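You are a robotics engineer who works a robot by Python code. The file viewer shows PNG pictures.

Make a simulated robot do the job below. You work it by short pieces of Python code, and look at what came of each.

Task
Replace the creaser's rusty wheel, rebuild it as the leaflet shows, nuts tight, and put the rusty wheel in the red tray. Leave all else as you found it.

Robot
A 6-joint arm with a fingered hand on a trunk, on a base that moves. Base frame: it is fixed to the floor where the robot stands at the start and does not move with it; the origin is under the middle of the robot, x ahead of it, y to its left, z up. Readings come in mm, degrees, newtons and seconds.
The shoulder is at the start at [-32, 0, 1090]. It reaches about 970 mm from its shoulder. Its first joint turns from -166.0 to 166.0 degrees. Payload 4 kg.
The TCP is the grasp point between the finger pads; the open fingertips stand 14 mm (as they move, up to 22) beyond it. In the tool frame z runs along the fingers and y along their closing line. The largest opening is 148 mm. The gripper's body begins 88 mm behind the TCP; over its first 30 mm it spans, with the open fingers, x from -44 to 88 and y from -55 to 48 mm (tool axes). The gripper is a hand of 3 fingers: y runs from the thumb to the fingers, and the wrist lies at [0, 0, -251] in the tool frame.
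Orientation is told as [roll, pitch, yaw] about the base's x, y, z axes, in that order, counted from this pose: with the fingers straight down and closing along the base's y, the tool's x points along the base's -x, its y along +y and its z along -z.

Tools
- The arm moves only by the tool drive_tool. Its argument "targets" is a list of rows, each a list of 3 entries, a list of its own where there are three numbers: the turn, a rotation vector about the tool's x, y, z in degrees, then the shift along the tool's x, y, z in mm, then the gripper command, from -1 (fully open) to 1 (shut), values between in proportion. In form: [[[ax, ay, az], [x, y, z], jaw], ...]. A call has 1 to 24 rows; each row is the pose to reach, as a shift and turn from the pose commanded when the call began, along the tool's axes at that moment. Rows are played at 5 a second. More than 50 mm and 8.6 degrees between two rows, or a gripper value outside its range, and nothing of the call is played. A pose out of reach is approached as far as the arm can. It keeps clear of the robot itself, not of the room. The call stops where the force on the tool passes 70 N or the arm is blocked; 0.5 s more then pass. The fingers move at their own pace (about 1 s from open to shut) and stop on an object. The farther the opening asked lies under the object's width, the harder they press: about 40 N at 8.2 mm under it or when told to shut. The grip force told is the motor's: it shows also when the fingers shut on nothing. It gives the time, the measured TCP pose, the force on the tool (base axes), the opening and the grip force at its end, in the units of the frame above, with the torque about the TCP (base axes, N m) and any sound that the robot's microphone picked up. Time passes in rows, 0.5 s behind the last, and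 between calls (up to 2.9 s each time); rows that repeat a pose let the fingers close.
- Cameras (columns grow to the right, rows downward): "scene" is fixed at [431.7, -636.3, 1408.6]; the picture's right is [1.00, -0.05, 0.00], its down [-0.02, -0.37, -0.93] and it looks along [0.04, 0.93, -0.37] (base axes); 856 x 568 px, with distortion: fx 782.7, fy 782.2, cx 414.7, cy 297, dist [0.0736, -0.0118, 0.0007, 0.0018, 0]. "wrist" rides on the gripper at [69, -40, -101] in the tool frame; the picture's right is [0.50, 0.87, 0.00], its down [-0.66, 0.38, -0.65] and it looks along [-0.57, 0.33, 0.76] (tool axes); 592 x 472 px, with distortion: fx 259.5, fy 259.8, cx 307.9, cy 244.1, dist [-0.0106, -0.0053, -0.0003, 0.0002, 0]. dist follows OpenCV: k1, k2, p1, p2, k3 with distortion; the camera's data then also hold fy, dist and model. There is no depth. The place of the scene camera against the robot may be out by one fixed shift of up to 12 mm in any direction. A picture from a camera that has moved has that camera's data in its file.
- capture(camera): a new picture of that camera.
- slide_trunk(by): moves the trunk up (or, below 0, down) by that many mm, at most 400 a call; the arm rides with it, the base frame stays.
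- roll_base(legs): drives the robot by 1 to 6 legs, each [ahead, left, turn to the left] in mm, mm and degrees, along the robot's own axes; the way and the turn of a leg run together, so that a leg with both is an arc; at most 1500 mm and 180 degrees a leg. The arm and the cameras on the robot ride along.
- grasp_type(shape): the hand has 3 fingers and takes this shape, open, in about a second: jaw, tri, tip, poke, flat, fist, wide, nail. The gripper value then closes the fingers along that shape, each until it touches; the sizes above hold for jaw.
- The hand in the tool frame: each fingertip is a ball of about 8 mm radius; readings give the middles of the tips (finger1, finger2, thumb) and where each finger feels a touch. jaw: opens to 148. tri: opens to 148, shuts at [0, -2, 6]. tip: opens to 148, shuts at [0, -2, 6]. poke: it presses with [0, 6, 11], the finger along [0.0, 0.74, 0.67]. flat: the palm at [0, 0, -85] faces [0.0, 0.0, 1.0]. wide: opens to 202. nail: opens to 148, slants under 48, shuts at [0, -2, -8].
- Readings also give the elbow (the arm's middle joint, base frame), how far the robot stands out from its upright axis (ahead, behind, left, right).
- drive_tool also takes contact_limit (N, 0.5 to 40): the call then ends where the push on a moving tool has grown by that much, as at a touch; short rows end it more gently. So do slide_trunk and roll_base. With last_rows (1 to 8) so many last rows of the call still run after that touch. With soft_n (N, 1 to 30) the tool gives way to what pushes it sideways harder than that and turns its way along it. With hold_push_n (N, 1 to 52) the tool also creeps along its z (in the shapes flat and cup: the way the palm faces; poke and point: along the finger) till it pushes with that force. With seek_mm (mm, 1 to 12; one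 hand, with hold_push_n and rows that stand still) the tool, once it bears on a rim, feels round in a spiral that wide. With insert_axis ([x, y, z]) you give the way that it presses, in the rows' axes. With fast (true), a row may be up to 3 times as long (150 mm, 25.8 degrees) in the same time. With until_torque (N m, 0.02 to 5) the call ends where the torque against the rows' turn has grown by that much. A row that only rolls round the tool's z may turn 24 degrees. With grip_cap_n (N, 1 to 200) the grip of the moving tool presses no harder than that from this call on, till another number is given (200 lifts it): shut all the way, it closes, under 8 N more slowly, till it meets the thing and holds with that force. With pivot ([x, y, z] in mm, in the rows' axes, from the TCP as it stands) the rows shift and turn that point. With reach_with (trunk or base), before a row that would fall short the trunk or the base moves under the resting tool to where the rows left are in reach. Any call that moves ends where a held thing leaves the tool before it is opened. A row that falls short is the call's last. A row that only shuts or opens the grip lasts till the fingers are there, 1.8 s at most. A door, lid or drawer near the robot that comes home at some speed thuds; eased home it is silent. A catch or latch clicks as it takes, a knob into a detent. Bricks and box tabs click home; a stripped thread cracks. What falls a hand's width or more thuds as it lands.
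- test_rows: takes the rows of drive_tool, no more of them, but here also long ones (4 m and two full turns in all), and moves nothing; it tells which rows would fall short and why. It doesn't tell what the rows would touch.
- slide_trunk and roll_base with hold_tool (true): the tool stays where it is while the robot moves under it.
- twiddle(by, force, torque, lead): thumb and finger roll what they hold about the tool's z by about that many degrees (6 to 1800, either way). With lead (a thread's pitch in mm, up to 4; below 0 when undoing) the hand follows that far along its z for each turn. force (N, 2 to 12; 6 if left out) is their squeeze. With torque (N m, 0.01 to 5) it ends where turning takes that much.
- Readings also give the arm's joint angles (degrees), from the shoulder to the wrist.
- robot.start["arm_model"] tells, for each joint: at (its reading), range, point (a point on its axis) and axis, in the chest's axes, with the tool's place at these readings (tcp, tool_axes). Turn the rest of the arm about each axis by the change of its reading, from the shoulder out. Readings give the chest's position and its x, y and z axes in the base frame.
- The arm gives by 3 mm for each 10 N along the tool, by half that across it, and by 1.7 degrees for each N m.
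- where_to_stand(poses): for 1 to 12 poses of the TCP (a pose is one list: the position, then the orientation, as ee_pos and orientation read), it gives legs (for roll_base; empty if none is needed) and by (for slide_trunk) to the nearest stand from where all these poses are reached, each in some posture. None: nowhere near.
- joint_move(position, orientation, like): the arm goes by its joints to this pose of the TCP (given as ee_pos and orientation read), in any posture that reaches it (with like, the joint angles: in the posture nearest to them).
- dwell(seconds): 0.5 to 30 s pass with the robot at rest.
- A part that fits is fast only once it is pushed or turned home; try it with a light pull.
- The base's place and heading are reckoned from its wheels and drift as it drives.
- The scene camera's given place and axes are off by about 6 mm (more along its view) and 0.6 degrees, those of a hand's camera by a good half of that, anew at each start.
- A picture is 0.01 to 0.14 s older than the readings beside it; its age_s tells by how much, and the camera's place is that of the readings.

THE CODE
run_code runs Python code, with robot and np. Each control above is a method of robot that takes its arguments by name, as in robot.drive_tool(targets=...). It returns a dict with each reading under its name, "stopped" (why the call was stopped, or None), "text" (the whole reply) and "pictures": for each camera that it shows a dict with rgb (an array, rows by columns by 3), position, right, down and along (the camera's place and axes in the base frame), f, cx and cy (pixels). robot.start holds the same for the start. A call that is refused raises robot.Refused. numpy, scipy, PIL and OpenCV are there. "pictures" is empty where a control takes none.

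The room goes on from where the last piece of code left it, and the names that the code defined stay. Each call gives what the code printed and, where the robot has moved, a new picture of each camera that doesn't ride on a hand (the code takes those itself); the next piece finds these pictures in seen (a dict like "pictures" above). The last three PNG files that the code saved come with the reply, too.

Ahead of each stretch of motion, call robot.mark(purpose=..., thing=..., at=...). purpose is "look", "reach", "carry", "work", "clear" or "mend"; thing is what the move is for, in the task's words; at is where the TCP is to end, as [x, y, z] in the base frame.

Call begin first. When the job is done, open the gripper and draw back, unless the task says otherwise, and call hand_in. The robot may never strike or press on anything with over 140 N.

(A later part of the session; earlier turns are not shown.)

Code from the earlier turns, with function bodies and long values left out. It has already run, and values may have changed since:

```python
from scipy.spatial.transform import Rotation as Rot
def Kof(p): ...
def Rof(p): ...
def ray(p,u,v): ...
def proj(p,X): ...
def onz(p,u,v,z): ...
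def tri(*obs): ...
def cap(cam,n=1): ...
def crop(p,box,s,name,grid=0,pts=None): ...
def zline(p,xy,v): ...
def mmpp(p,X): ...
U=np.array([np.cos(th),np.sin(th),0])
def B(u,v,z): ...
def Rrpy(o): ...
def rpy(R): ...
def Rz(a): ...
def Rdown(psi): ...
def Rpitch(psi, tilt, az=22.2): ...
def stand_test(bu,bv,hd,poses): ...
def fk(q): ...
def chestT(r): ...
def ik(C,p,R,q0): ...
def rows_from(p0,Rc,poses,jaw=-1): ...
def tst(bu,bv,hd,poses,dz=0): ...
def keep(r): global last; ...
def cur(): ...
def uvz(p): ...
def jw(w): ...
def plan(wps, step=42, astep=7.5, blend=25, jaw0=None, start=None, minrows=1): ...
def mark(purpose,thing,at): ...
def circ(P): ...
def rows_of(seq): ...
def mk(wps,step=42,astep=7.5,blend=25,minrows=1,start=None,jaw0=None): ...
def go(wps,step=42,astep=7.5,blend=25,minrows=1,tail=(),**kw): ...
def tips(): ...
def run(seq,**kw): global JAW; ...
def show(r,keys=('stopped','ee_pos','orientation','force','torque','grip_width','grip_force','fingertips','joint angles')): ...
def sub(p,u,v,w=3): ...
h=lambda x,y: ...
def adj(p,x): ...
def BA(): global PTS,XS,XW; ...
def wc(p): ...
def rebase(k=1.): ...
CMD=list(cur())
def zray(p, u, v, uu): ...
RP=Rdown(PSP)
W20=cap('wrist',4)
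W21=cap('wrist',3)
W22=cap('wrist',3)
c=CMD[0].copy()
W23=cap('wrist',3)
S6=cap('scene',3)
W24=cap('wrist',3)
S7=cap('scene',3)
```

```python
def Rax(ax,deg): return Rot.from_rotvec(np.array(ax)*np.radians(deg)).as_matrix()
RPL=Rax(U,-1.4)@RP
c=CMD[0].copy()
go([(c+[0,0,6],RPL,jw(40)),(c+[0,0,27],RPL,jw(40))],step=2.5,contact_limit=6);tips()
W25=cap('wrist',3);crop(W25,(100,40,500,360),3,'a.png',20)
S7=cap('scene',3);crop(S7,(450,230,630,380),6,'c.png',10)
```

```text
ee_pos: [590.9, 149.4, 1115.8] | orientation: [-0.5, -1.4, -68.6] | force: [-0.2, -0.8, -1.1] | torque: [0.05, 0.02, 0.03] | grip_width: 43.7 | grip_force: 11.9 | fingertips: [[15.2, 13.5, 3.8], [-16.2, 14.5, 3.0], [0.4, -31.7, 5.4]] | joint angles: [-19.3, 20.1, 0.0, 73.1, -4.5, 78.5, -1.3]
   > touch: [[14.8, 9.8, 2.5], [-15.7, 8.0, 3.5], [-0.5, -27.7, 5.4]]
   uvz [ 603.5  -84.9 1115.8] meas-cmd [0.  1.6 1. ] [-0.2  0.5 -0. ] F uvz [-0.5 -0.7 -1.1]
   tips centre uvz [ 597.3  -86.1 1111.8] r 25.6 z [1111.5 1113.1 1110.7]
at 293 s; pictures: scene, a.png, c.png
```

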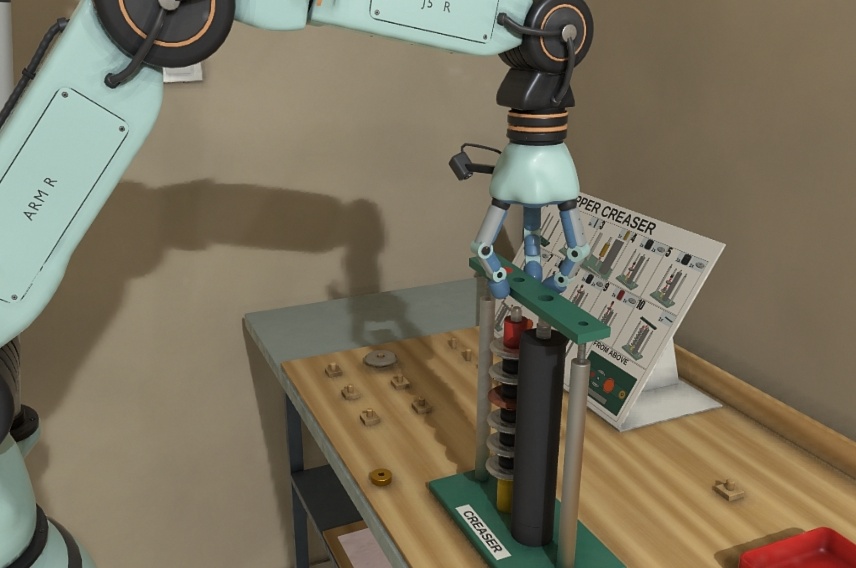

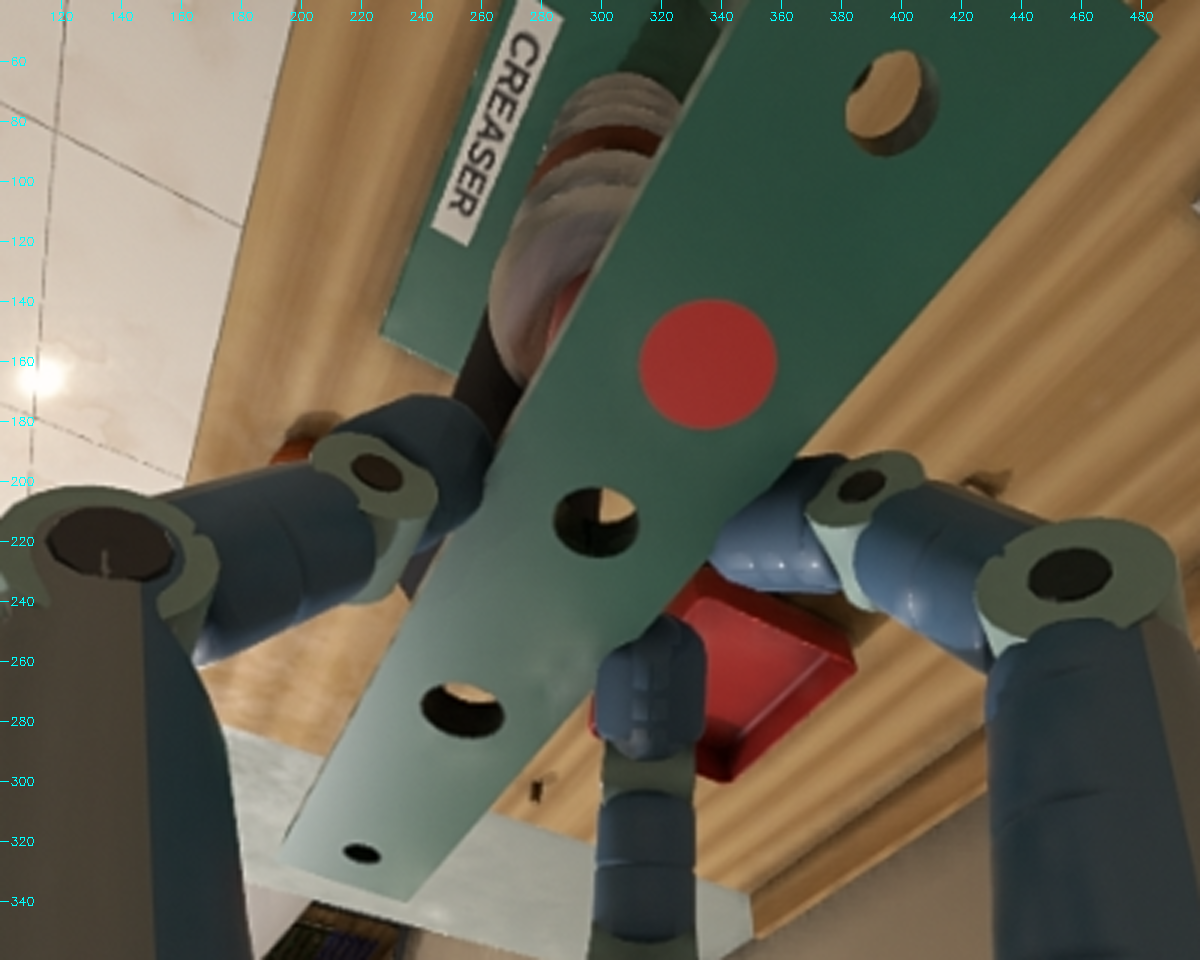

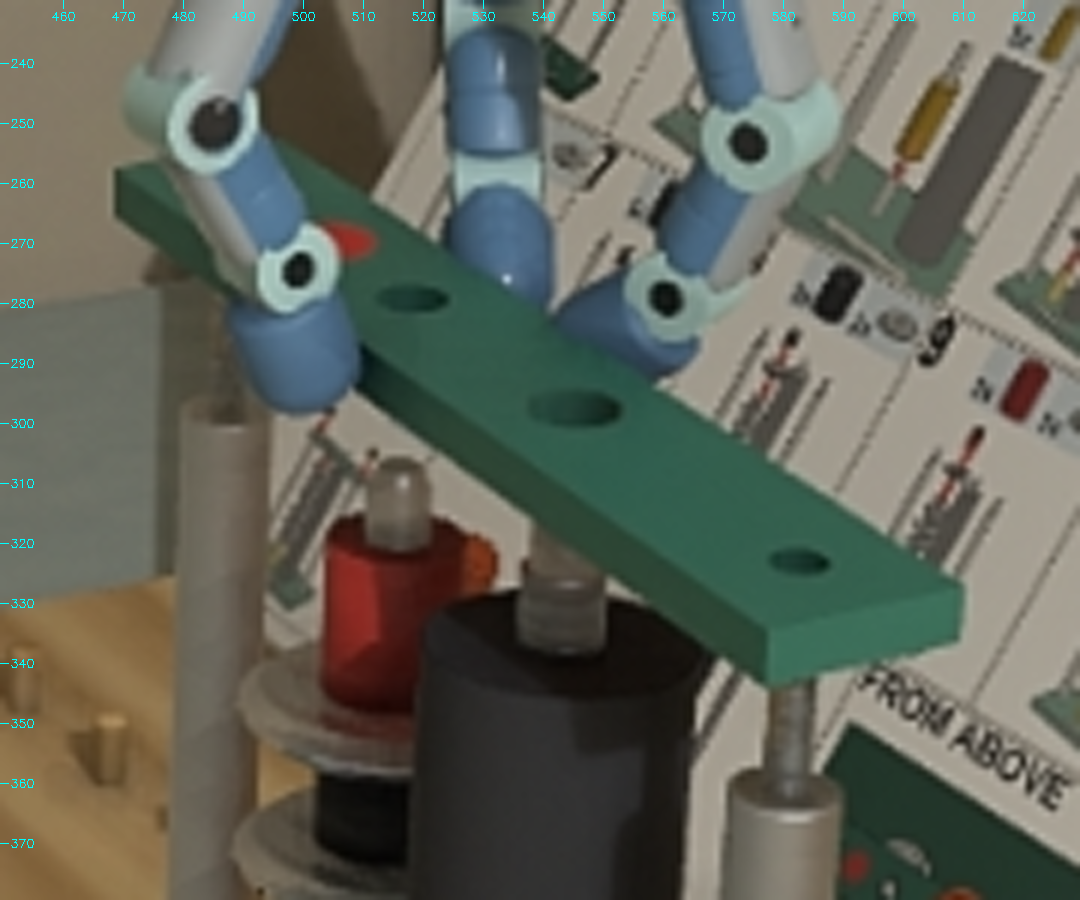

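```python
PLATE1=dict(pose=cur(),cmd=CMD[0].copy(),W=W25,S=S7)
mark('carry','top plate of the creaser',B(673,-364,826))
c=CMD[0].copy()
s=mk([(c+[0,0,25],RPL,jw(40)),(B(660,-345,1135),RPL,jw(40)),(B(671,-364,1030),RPL,jw(40)),(B(672,-364,850),RPL,jw(40))],step=30,blend=45)
print(len(s),robot.test_rows(targets=rows_of(s+[(B(672,-364,822),RPL,0)])[-24:])['text'][:200])
run(s);tips()
W26=cap('wrist',3);crop(W26,(0,0,592,472),2,'a.png',50)
```

```text
21 would fall short: row 10, 11, 12, 13 (row 10: the arm is stretched; short by 22.0 mm and 0.0 degrees; another posture of the arm reaches the last pose; with reach_with the robot looks for a place from
ee_pos: [718.7, -41.0, 1134.5] | orientation: [-0.2, -1.5, -68.5] | force: [-0.1, 1.1, -1.6] | torque: [0.04, -0.03, -0.02] | grip_width: 43.6 | grip_force: 11.6 | fingertips: [[15.2, 13.5, 3.8], [-15.6, 13.9, 2.7], [0.4, -31.7, 5.4]] | joint angles: [2.0, 49.8, 0.0, 14.9, -1.1, 106.0, -23.7]
   > touch: [[14.6, 9.8, 3.0], [-14.9, 8.1, 2.9], [0.0, -26.7, 5.1]]
   > out of reach, approached as far as the arm can: row 10 (row 10: the arm is stretched; short by 22.0 mm and 0.0 degrees)
   (CMD reset to the reading)
   uvz [ 649.9 -309.5 1134.5] meas-cmd [0. 0. 0.] [0. 0. 0.] F uvz [ 0.3  1.1 -1.6]
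   tips centre uvz [ 643.5 -310.  1130.5] r 25.3 z [1130.3 1132.2 1129.2]
at 295 s; pictures: scene, a.png
```

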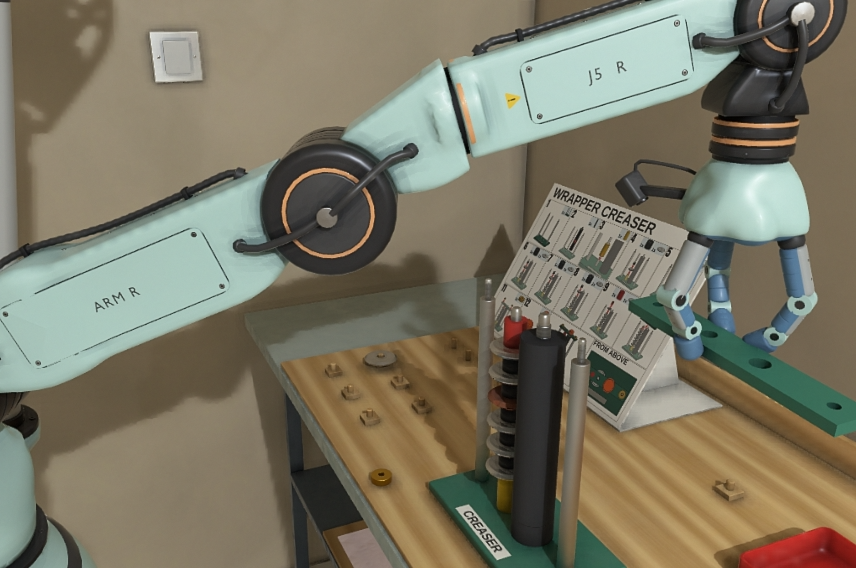

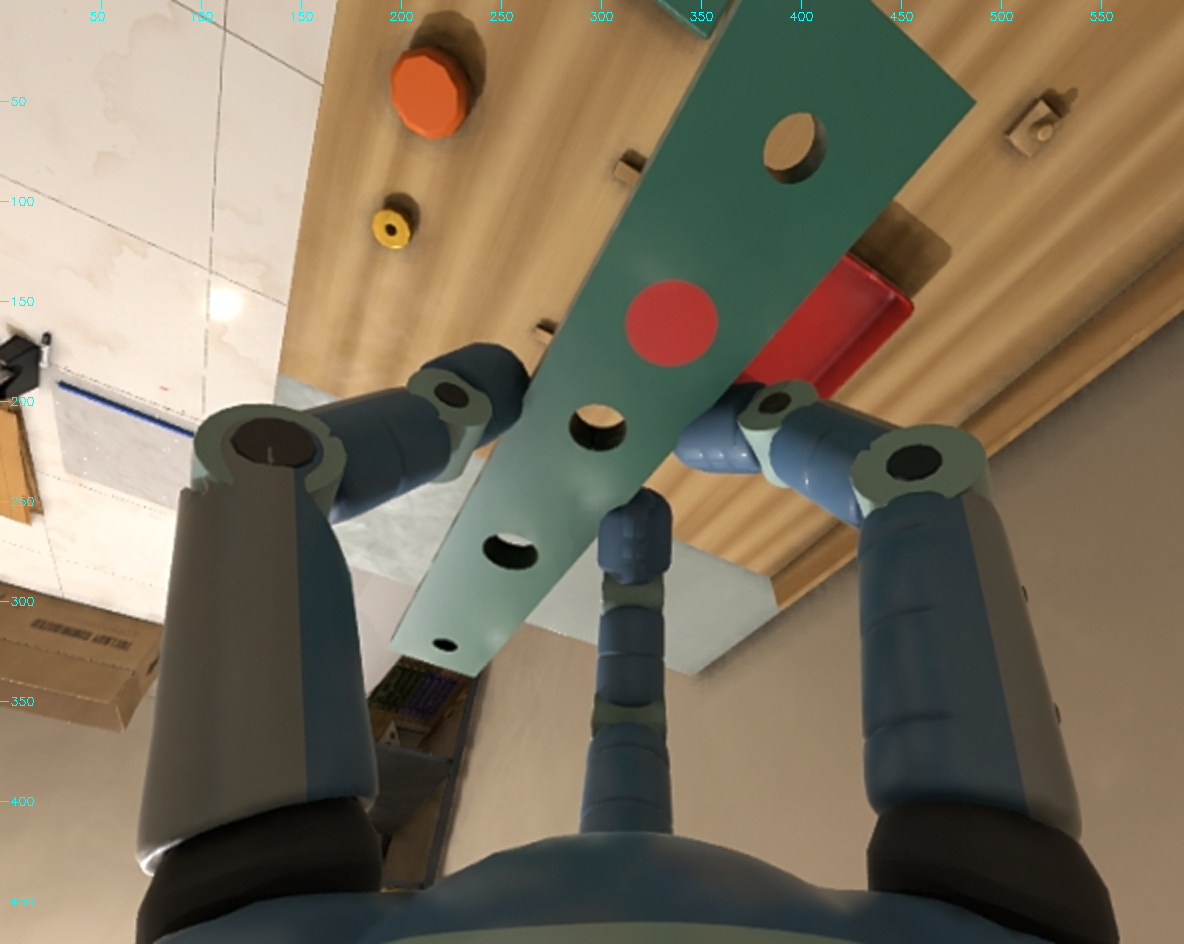

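```python
def ok(s):
    t=robot.test_rows(targets=rows_of(s))['text']
    if not t.startswith('every row'): print('TEST:',t[:400]);return False
    return True
s=mk([(B(645,-325,1095),RPL,jw(40)),(B(660,-355,990),RPL,jw(40)),(B(672,-364,900),RPL,jw(40)),(B(672,-364,848),RPL,jw(40))],step=30,blend=45)
if ok(s+[(B(672,-364,822),RPL,0)]):
    run(s);tips()
    W26=cap('wrist',3);crop(W26,(0,0,592,472),2,'a.png',50)
```

```text
ee_pos: [761.3, -81.3, 847.8] | orientation: [0.0, -1.5, -69.1] | force: [-0.3, -0.6, -2.7] | torque: [0.06, 0.01, 0.02] | grip_width: 43.6 | grip_force: 11.5 | fingertips: [[15.2, 14.6, 3.2], [-15.6, 13.9, 2.7], [0.2, -32.3, 6.5]] | joint angles: [5.1, 62.0, 0.0, 38.1, -0.6, 70.1, -25.8]
   > touch: [[15.5, 8.5, 2.5], [-14.4, 7.3, 2.8], [0.4, -27.1, 5.8]]
   uvz [ 674.1 -362.9  847.8] meas-cmd [ 2.1  1.1 -0.2] [-0.1 -0.  -0.5] F uvz [-0.5 -0.4 -2.7]
   tips centre uvz [ 667.7 -362.6  843.7] r 25.8 z [844.2 845.5 841.3]
at 298 s; pictures: scene, a.png
```

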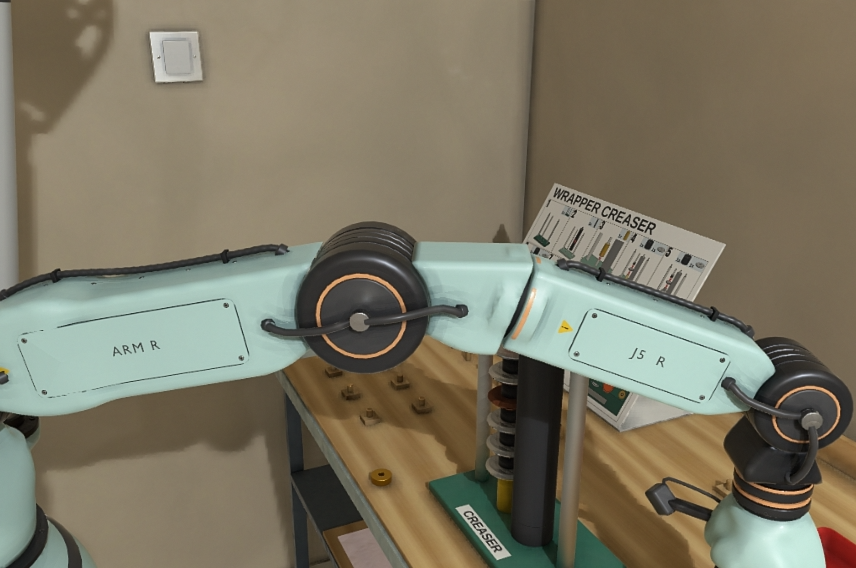

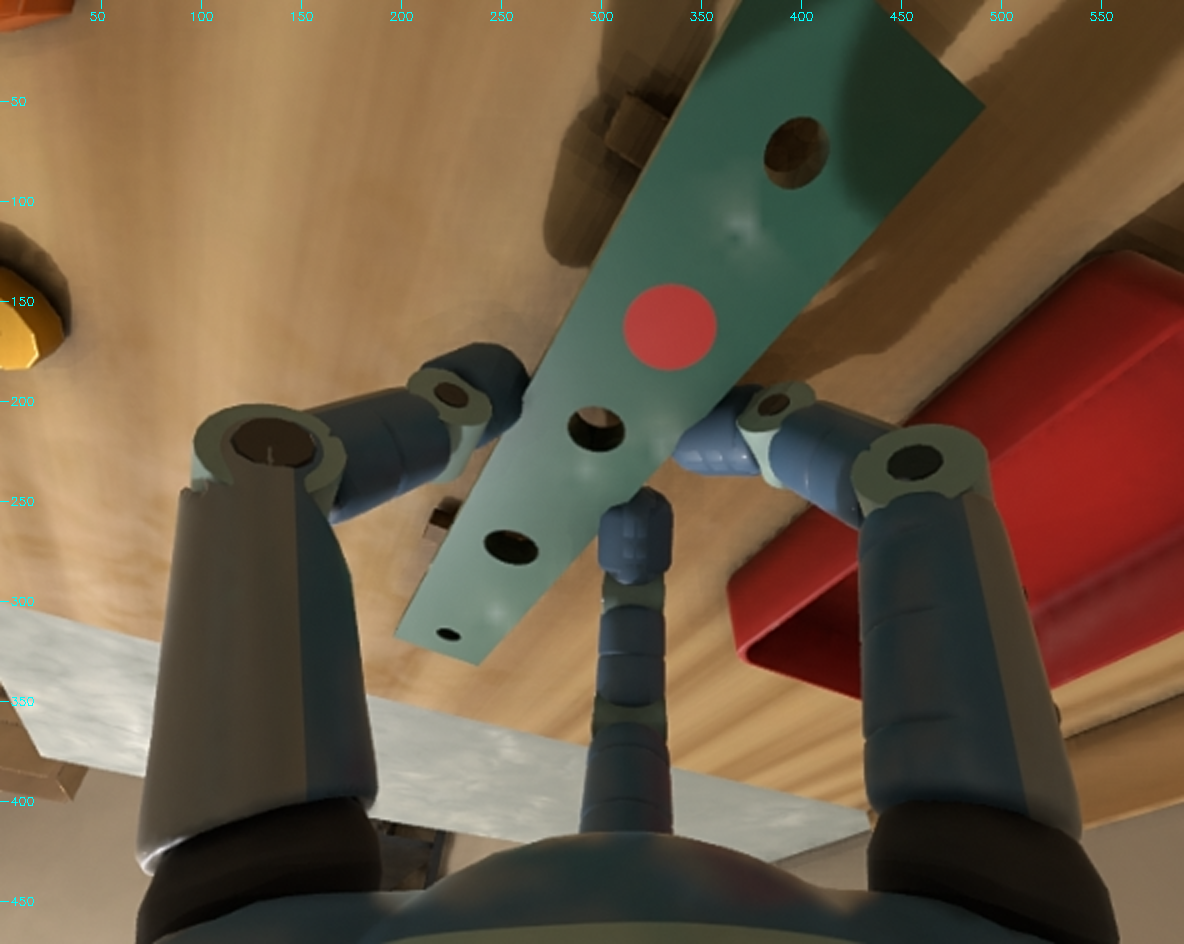

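```python
go([(B(672,-364,836),RP,jw(40)),(B(672,-364,821),RP,jw(40))],step=4.5,contact_limit=3.5);tips()
W27=cap('wrist',3);crop(W27,(0,0,592,472),2,'a.png',50)
```

```text
ee_pos: [759.1, -83.3, 826.9] | orientation: [0.0, -0.2, -68.6] | force: [0.0, 0.3, -1.0] | torque: [-0.05, -0.01, -0.03] | grip_width: 43.2 | grip_force: 11.9 | fingertips: [[15.4, 14.5, 3.0], [-14.4, 14.4, 1.4], [-0.6, -32.5, 5.3]] | joint angles: [5.7, 63.9, 0.0, 37.3, 0.8, 69.5, -27.2]
   > touch: [[15.1, 9.5, 2.6], [-14.2, 9.5, 2.2], [0.1, -27.2, 4.8]]
   > stopped in row 8: the force on the tool changed by as much as was asked; the commanded pose now lies on the row's line, as far along as the tool got
   uvz [ 671.4 -363.9  826.9] meas-cmd [-0.6  0.1  0. ] [-0.2 -0.1  0. ] F uvz [ 0.1  0.3 -1. ]
   tips centre uvz [ 664.7 -363.3  823.7] r 25.9 z [823.8 825.6 821.6]
at 300 s; pictures: scene, a.png
```

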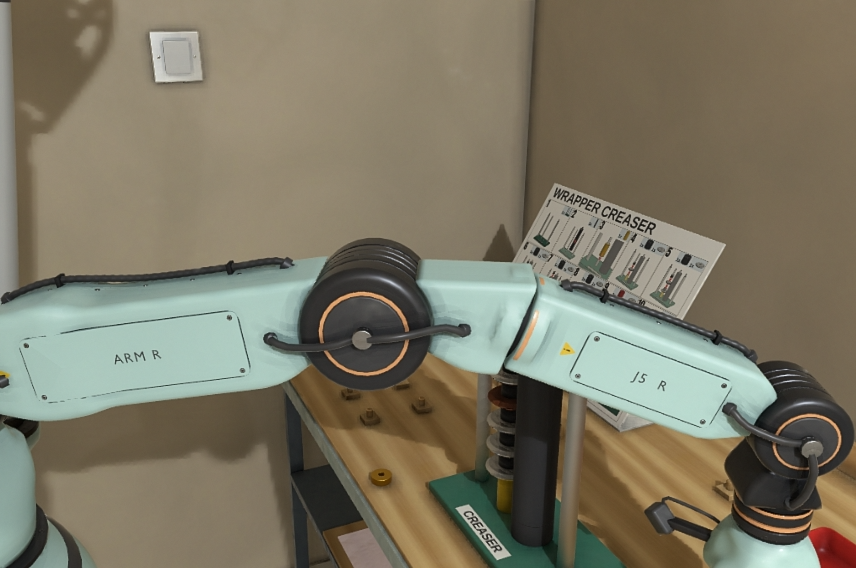

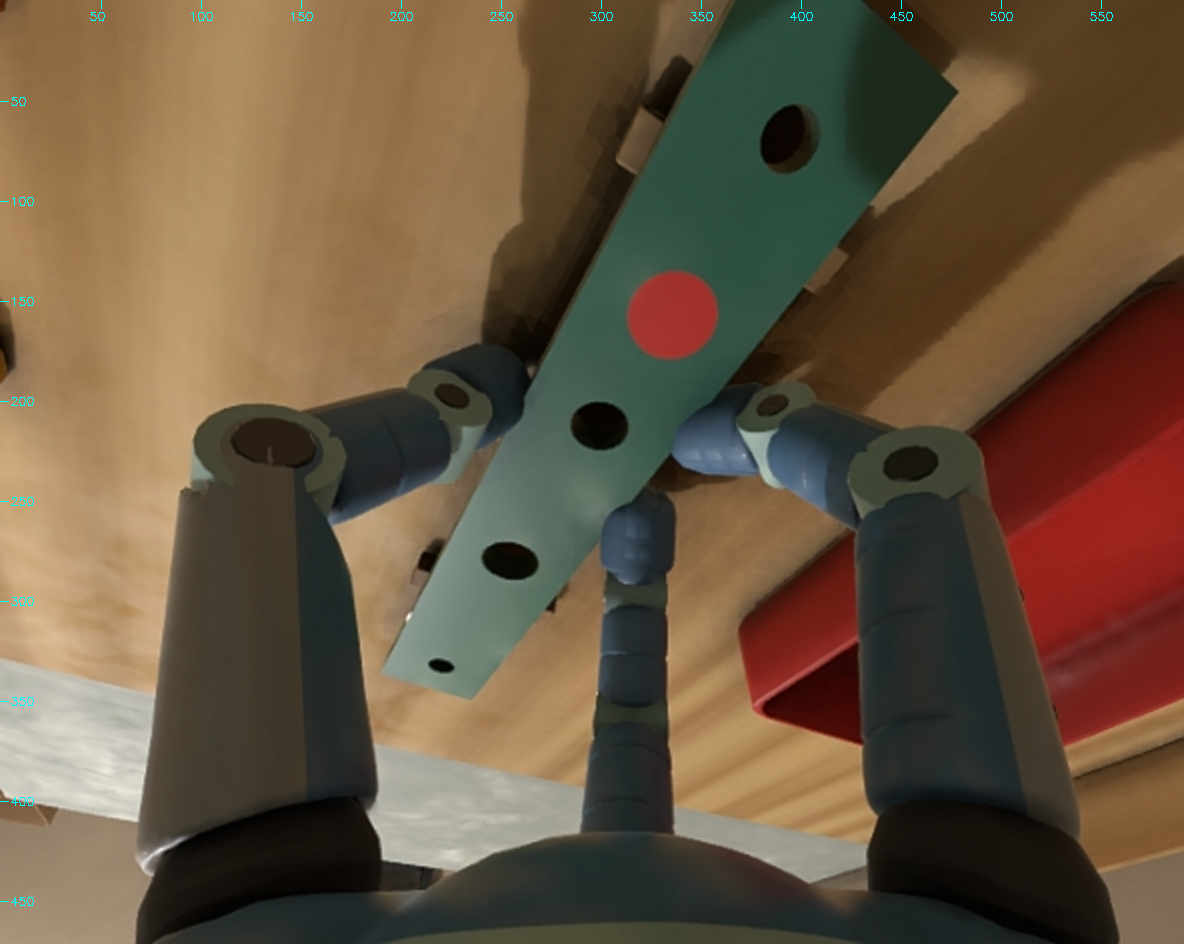

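```python
PLATE_REST=dict(pose=cur(),cmd=CMD[0].copy())
c=CMD[0].copy()
mark('clear','top plate of the creaser',c+[0,0,40])
run([(c,RP,jw(50)),(c,RP,jw(63)),(c+[0,0,4],RP,jw(64)),(c+[0,0,22],RP,jw(64))])
W28=cap('wrist',3);crop(W28,(0,0,592,472),2,'a.png',50)
PS=-19.3;RS=Rdown(PS);SH=np.array([594.3,-76.7])
mark('reach','red spacer of the creaser',B(*SH,1064))
s=mk([(B(668,-362,920),RP,jw(60)),(B(620,-325,1085),Rdown(-55),jw(50)),(B(590,-240,1150),Rdown(-40),jw(44)),(B(*SH,1150),RS,jw(42)),(B(*SH,1112),RS,jw(42))],step=44,blend=45)
if ok(s):
    run(s)
    W29=cap('wrist',4);crop(W29,(0,0,592,472),2,'b.png',50)
    S8=cap('scene',4);crop(S8,(450,200,630,430),6,'c.png',10)
```

```text
ee_pos: [759.7, -81.6, 849.4] | orientation: [0.1, -0.1, -68.6] | force: [1.2, -0.6, 0.7] | torque: [0.01, -0.02, 0.01] | grip_width: 63.5 | grip_force: 0.2 | fingertips: [[33.8, 19.7, 6.4], [-34.4, 20.6, 6.0], [-0.3, -39.2, 5.3]] | joint angles: [5.7, 62.0, 0.0, 37.5, 0.9, 71.1, -27.2]
   uvz [ 672.6 -362.6  849.4] meas-cmd [0.6 1.4 0.5] [-0.1 -0.1  0. ] F uvz [ 0.9 -1.   0.7]
ee_pos: [580.3, 156.0, 1113.7] | orientation: [0.1, 0.0, -19.5] | force: [0.7, -0.2, 0.2] | torque: [0.01, -0.03, 0.0] | grip_width: 42.1 | grip_force: 0.0 | fingertips: [[25.6, 14.0, 5.6], [-25.0, 14.7, 5.6], [-0.1, -30.2, 5.9]] | joint angles: [-19.5, 18.5, 0.0, 75.9, -3.1, 76.8, -50.4]
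   uvz [ 596.2  -74.8 1113.7] meas-cmd [1.9 1.9 1.7] [ 0.1 -0.  -0.2] F uvz [ 0.6 -0.4  0.2]
at 306 s; pictures: scene, a.png, b.png, c.png
```

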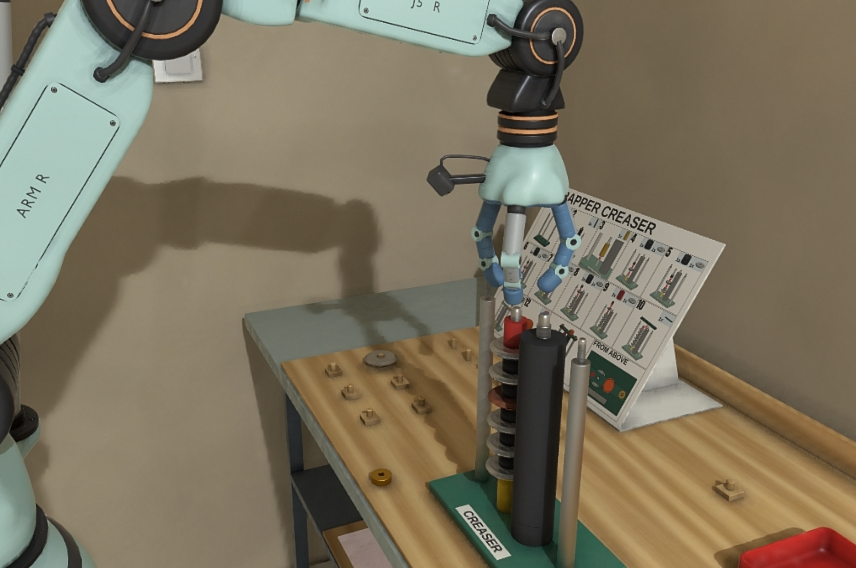

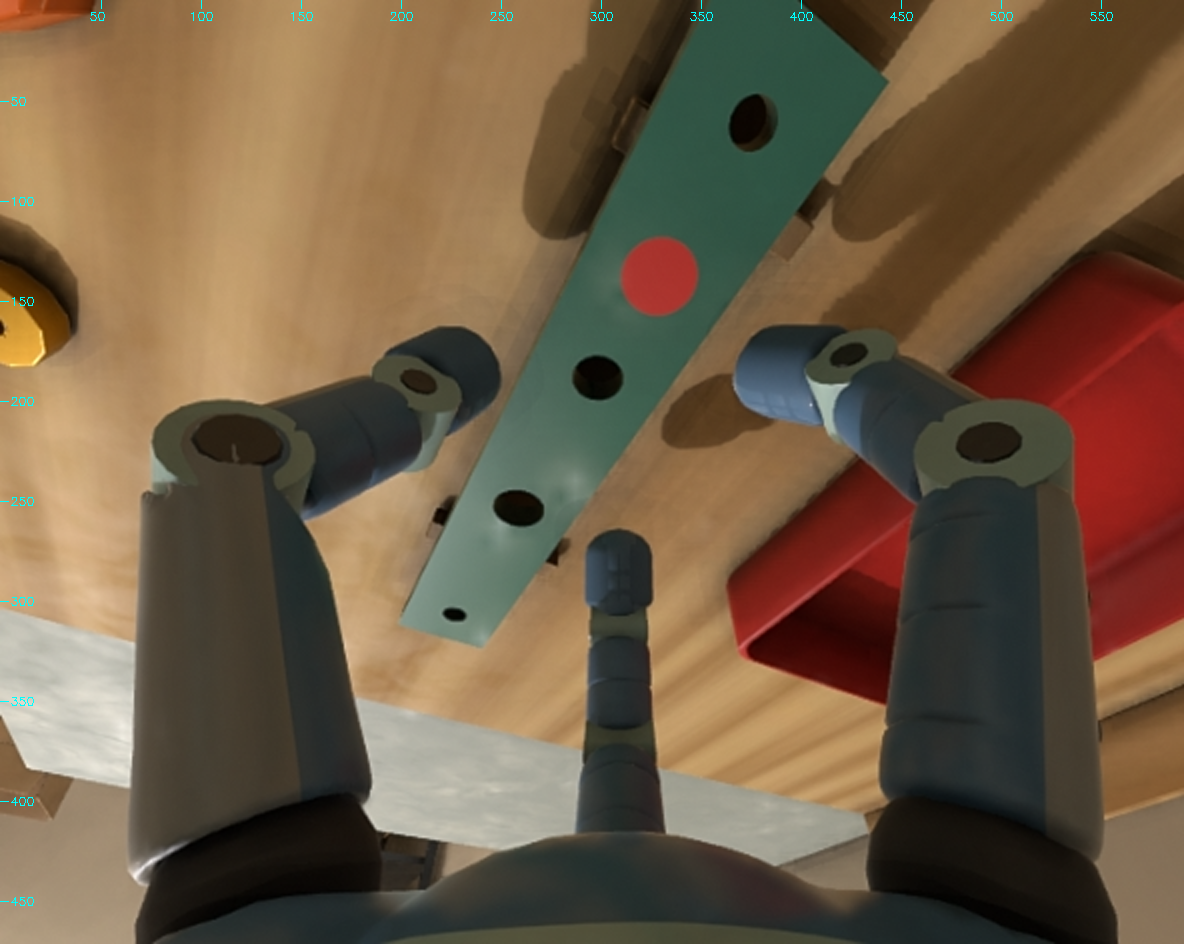

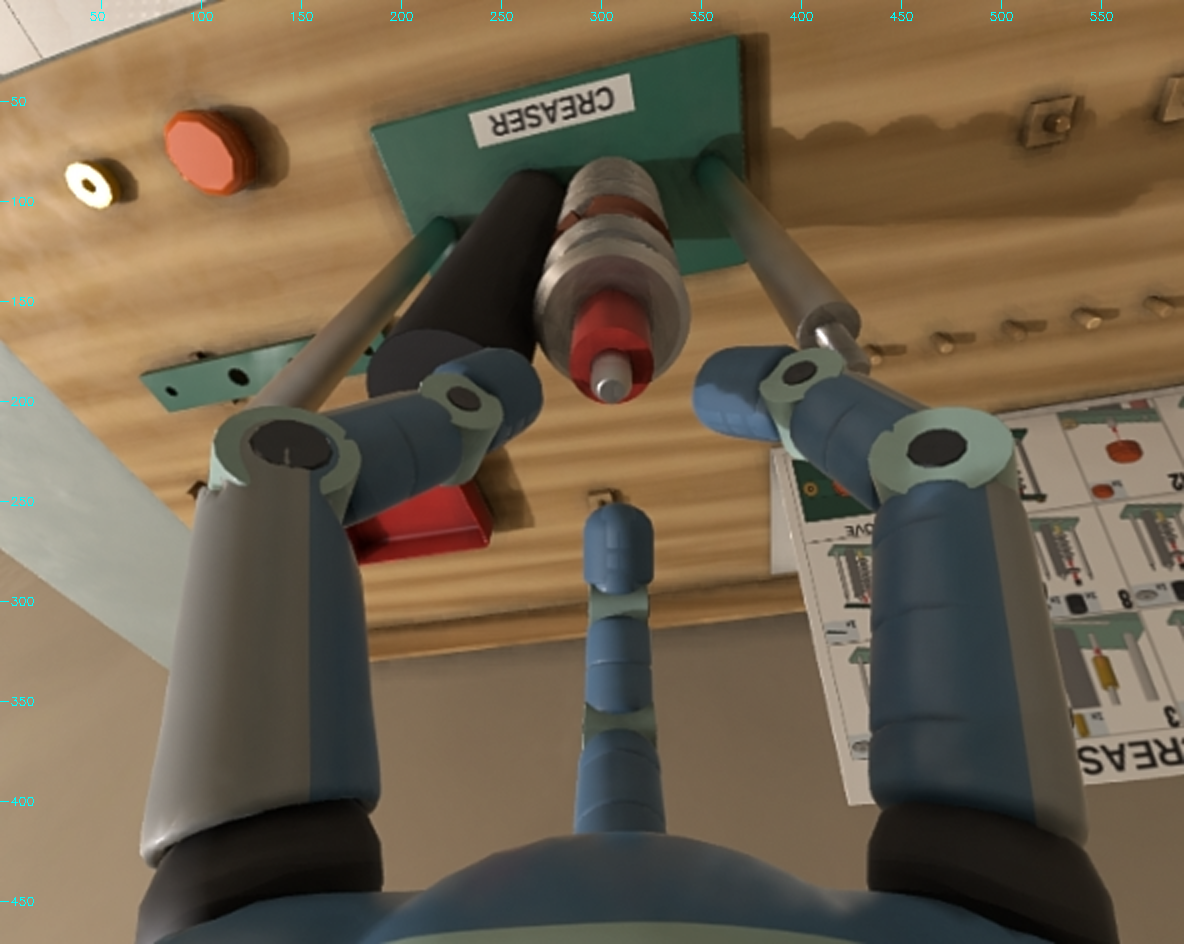

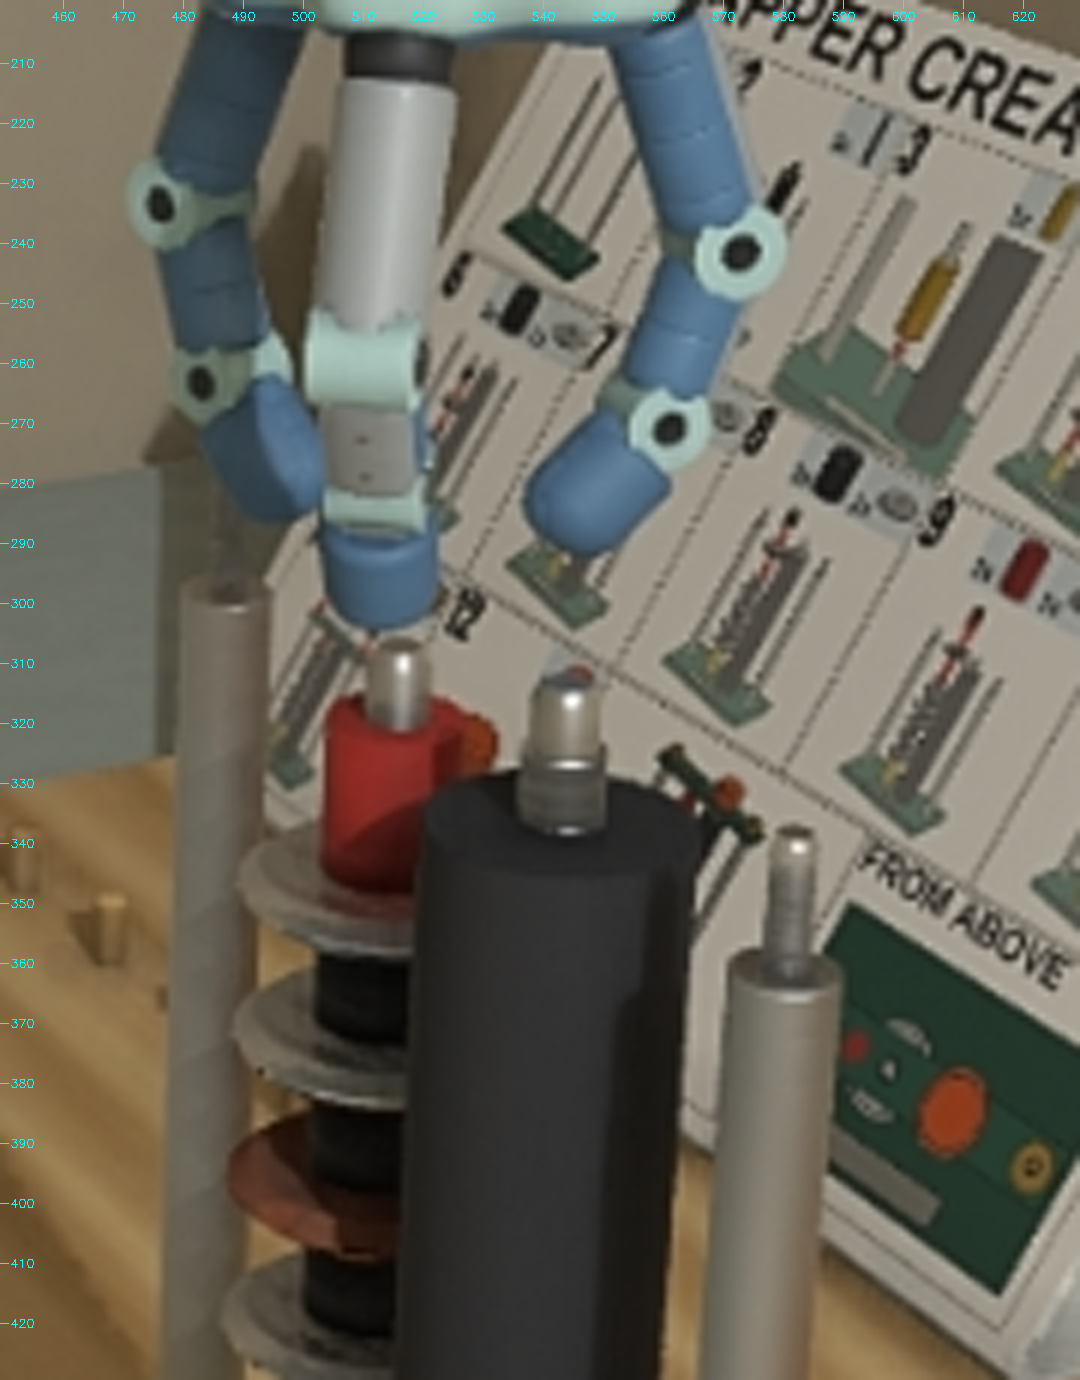

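```python
crop(W29,(255,110,355,215),11,'a.png',10)
SC=adj(S8,XS)
shxy=B(*SH,0)[:2]
for n,v in dict(shafttop=307.3,redtop=319,w1=346,w2=371,rust=396,w4=420).items(): print(n,zline(SC,shxy,v))
print('roller top',zline(SC,B(593.5,-131,0)[:2],336.3),'post top',zline(SC,B(592.7,-197,0)[:2],362),'stud',zline(SC,B(592.7,-197,0)[:2],338.7))
print('shaft',uvz(onz(wc(W29),305.7,195.5,1082)),uvz(onz(wc(W21),301.5,205.3,1082)),uvz(onz(wc(W20),314.3,130.5,1082)))
```

```text
shafttop (np.float64(1081.1000000000686), np.float64(516.0252517677494))
redtop (np.float64(1067.2000000000653), np.float64(515.4304590918028))
w1 (np.float64(1034.4000000000578), np.float64(514.0691078747202))
w2 (np.float64(1003.2000000000507), np.float64(512.8262285531715))
rust (np.float64(971.3000000000435), np.float64(511.6045427784487))
w4 (np.float64(939.8000000000363), np.float64(510.44378479325445))
roller top (np.float64(1069.0000000000657), np.float64(542.296991397469)) post top (np.float64(1069.4000000000658), np.float64(579.5911997544015)) stud (np.float64(1094.2000000000714), np.float64(581.5521935207147))
shaft [ 594.7  -77.1 1082. ] [ 594.1  -76.6 1082. ] [ 595.4  -78.7 1082. ]
at 306 s; pictures: a.png
```

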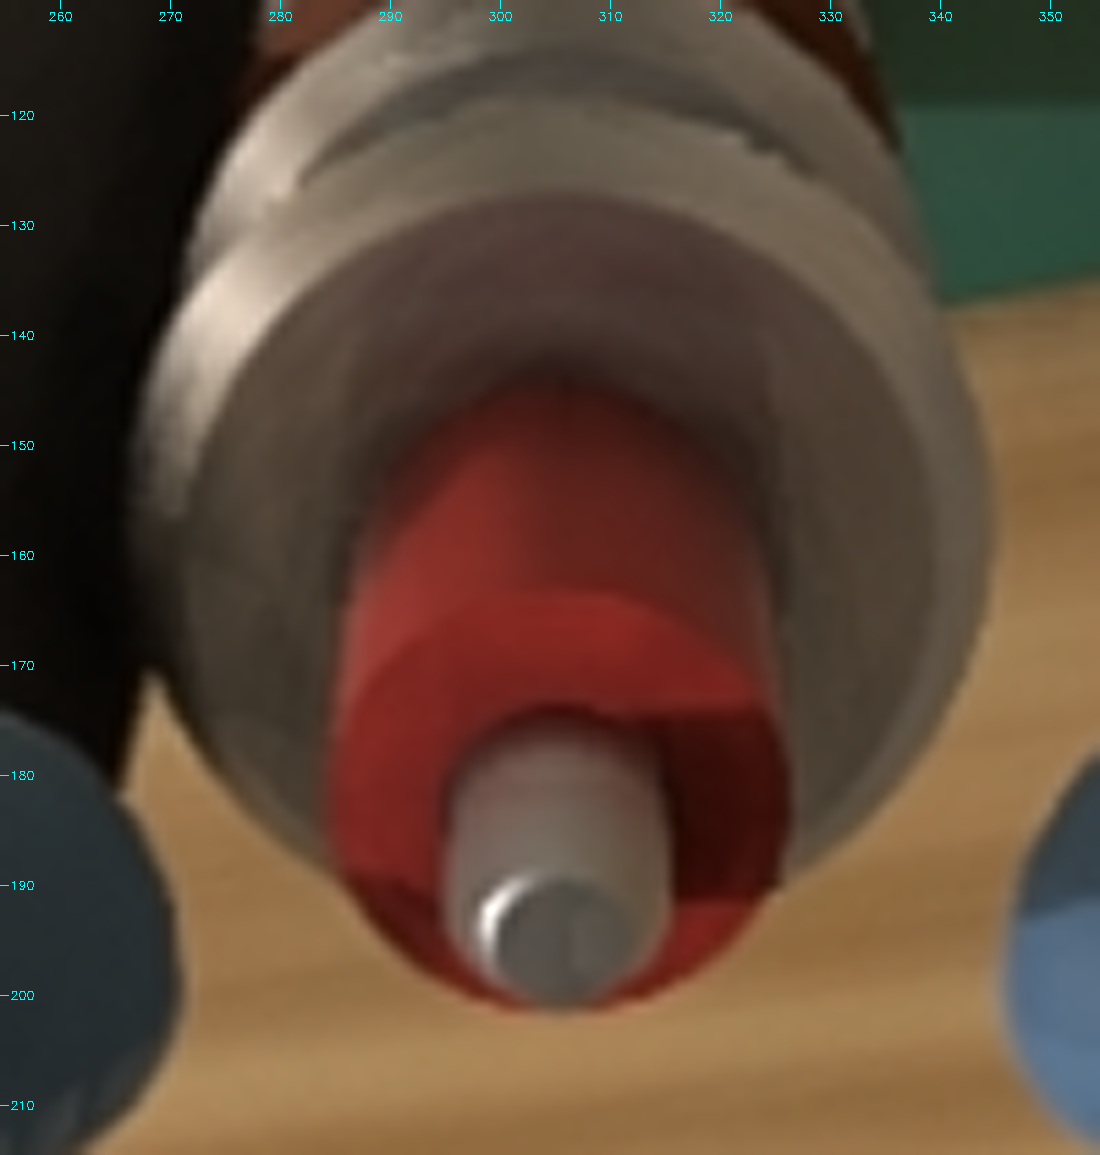

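```python
SH=np.array([594.4,-76.9])
rebase(.9)
go([(B(*SH,1095),RS,jw(40)),(B(*SH,1063),RS,jw(40))],step=8,contact_limit=4);tips()
c=CMD[0].copy()
run([(c,RS,1),(c,RS,1)],grip_cap_n=12);tips()
W30=cap('wrist',3);crop(W30,(200,130,420,300),6,'a.png',10)
S9=cap('scene',3);crop(S9,(450,230,630,430),6,'c.png',10)
```

```text
ee_pos: [580.6, 151.5, 1062.6] | orientation: [0.1, 0.0, -19.5] | force: [0.0, 0.5, 0.5] | torque: [-0.02, 0.03, -0.01] | grip_width: 40.0 | grip_force: 0.1 | fingertips: [[24.6, 13.8, 6.2], [-24.0, 13.9, 5.4], [-0.3, -27.9, 5.6]] | joint angles: [-18.9, 19.9, 0.0, 82.2, -3.1, 69.3, -50.7]
   uvz [ 594.8  -79.1 1062.6] meas-cmd [ 0.4 -2.2 -0.4] [ 0.1 -0.  -0.2] F uvz [0.2 0.5 0.5]
   tips centre uvz [ 594.6  -78.9 1056.9] r 27.9 z [1056.4 1057.2 1057. ]
ee_pos: [580.6, 151.4, 1062.8] | orientation: [0.1, 0.0, -19.5] | force: [-0.7, 0.7, 0.5] | torque: [0.02, 0.02, 0.02] | grip_width: 19.2 | grip_force: 8.9 | fingertips: [[16.5, 9.8, 6.3], [-15.5, 7.9, 4.7], [-0.1, -16.3, 5.7]] | joint angles: [-18.9, 19.9, 0.0, 82.2, -3.1, 69.2, -50.7]
   > mean force: [0.12, -0.25, -0.1]
   > touch: [[11.5, 7.6, 6.1], [-9.3, 5.2, 6.6], [2.3, -11.3, 5.7]]
   uvz [ 594.8  -79.2 1062.8] meas-cmd [ 0.4 -2.3 -0.2] [ 0.1 -0.  -0.2] F uvz [-0.4  0.9  0.5]
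   tips centre uvz [ 595.   -77.5 1057.2] r 17.7 z [1056.5 1058.1 1057.1]
at 310 s; pictures: scene, a.png, c.png
```

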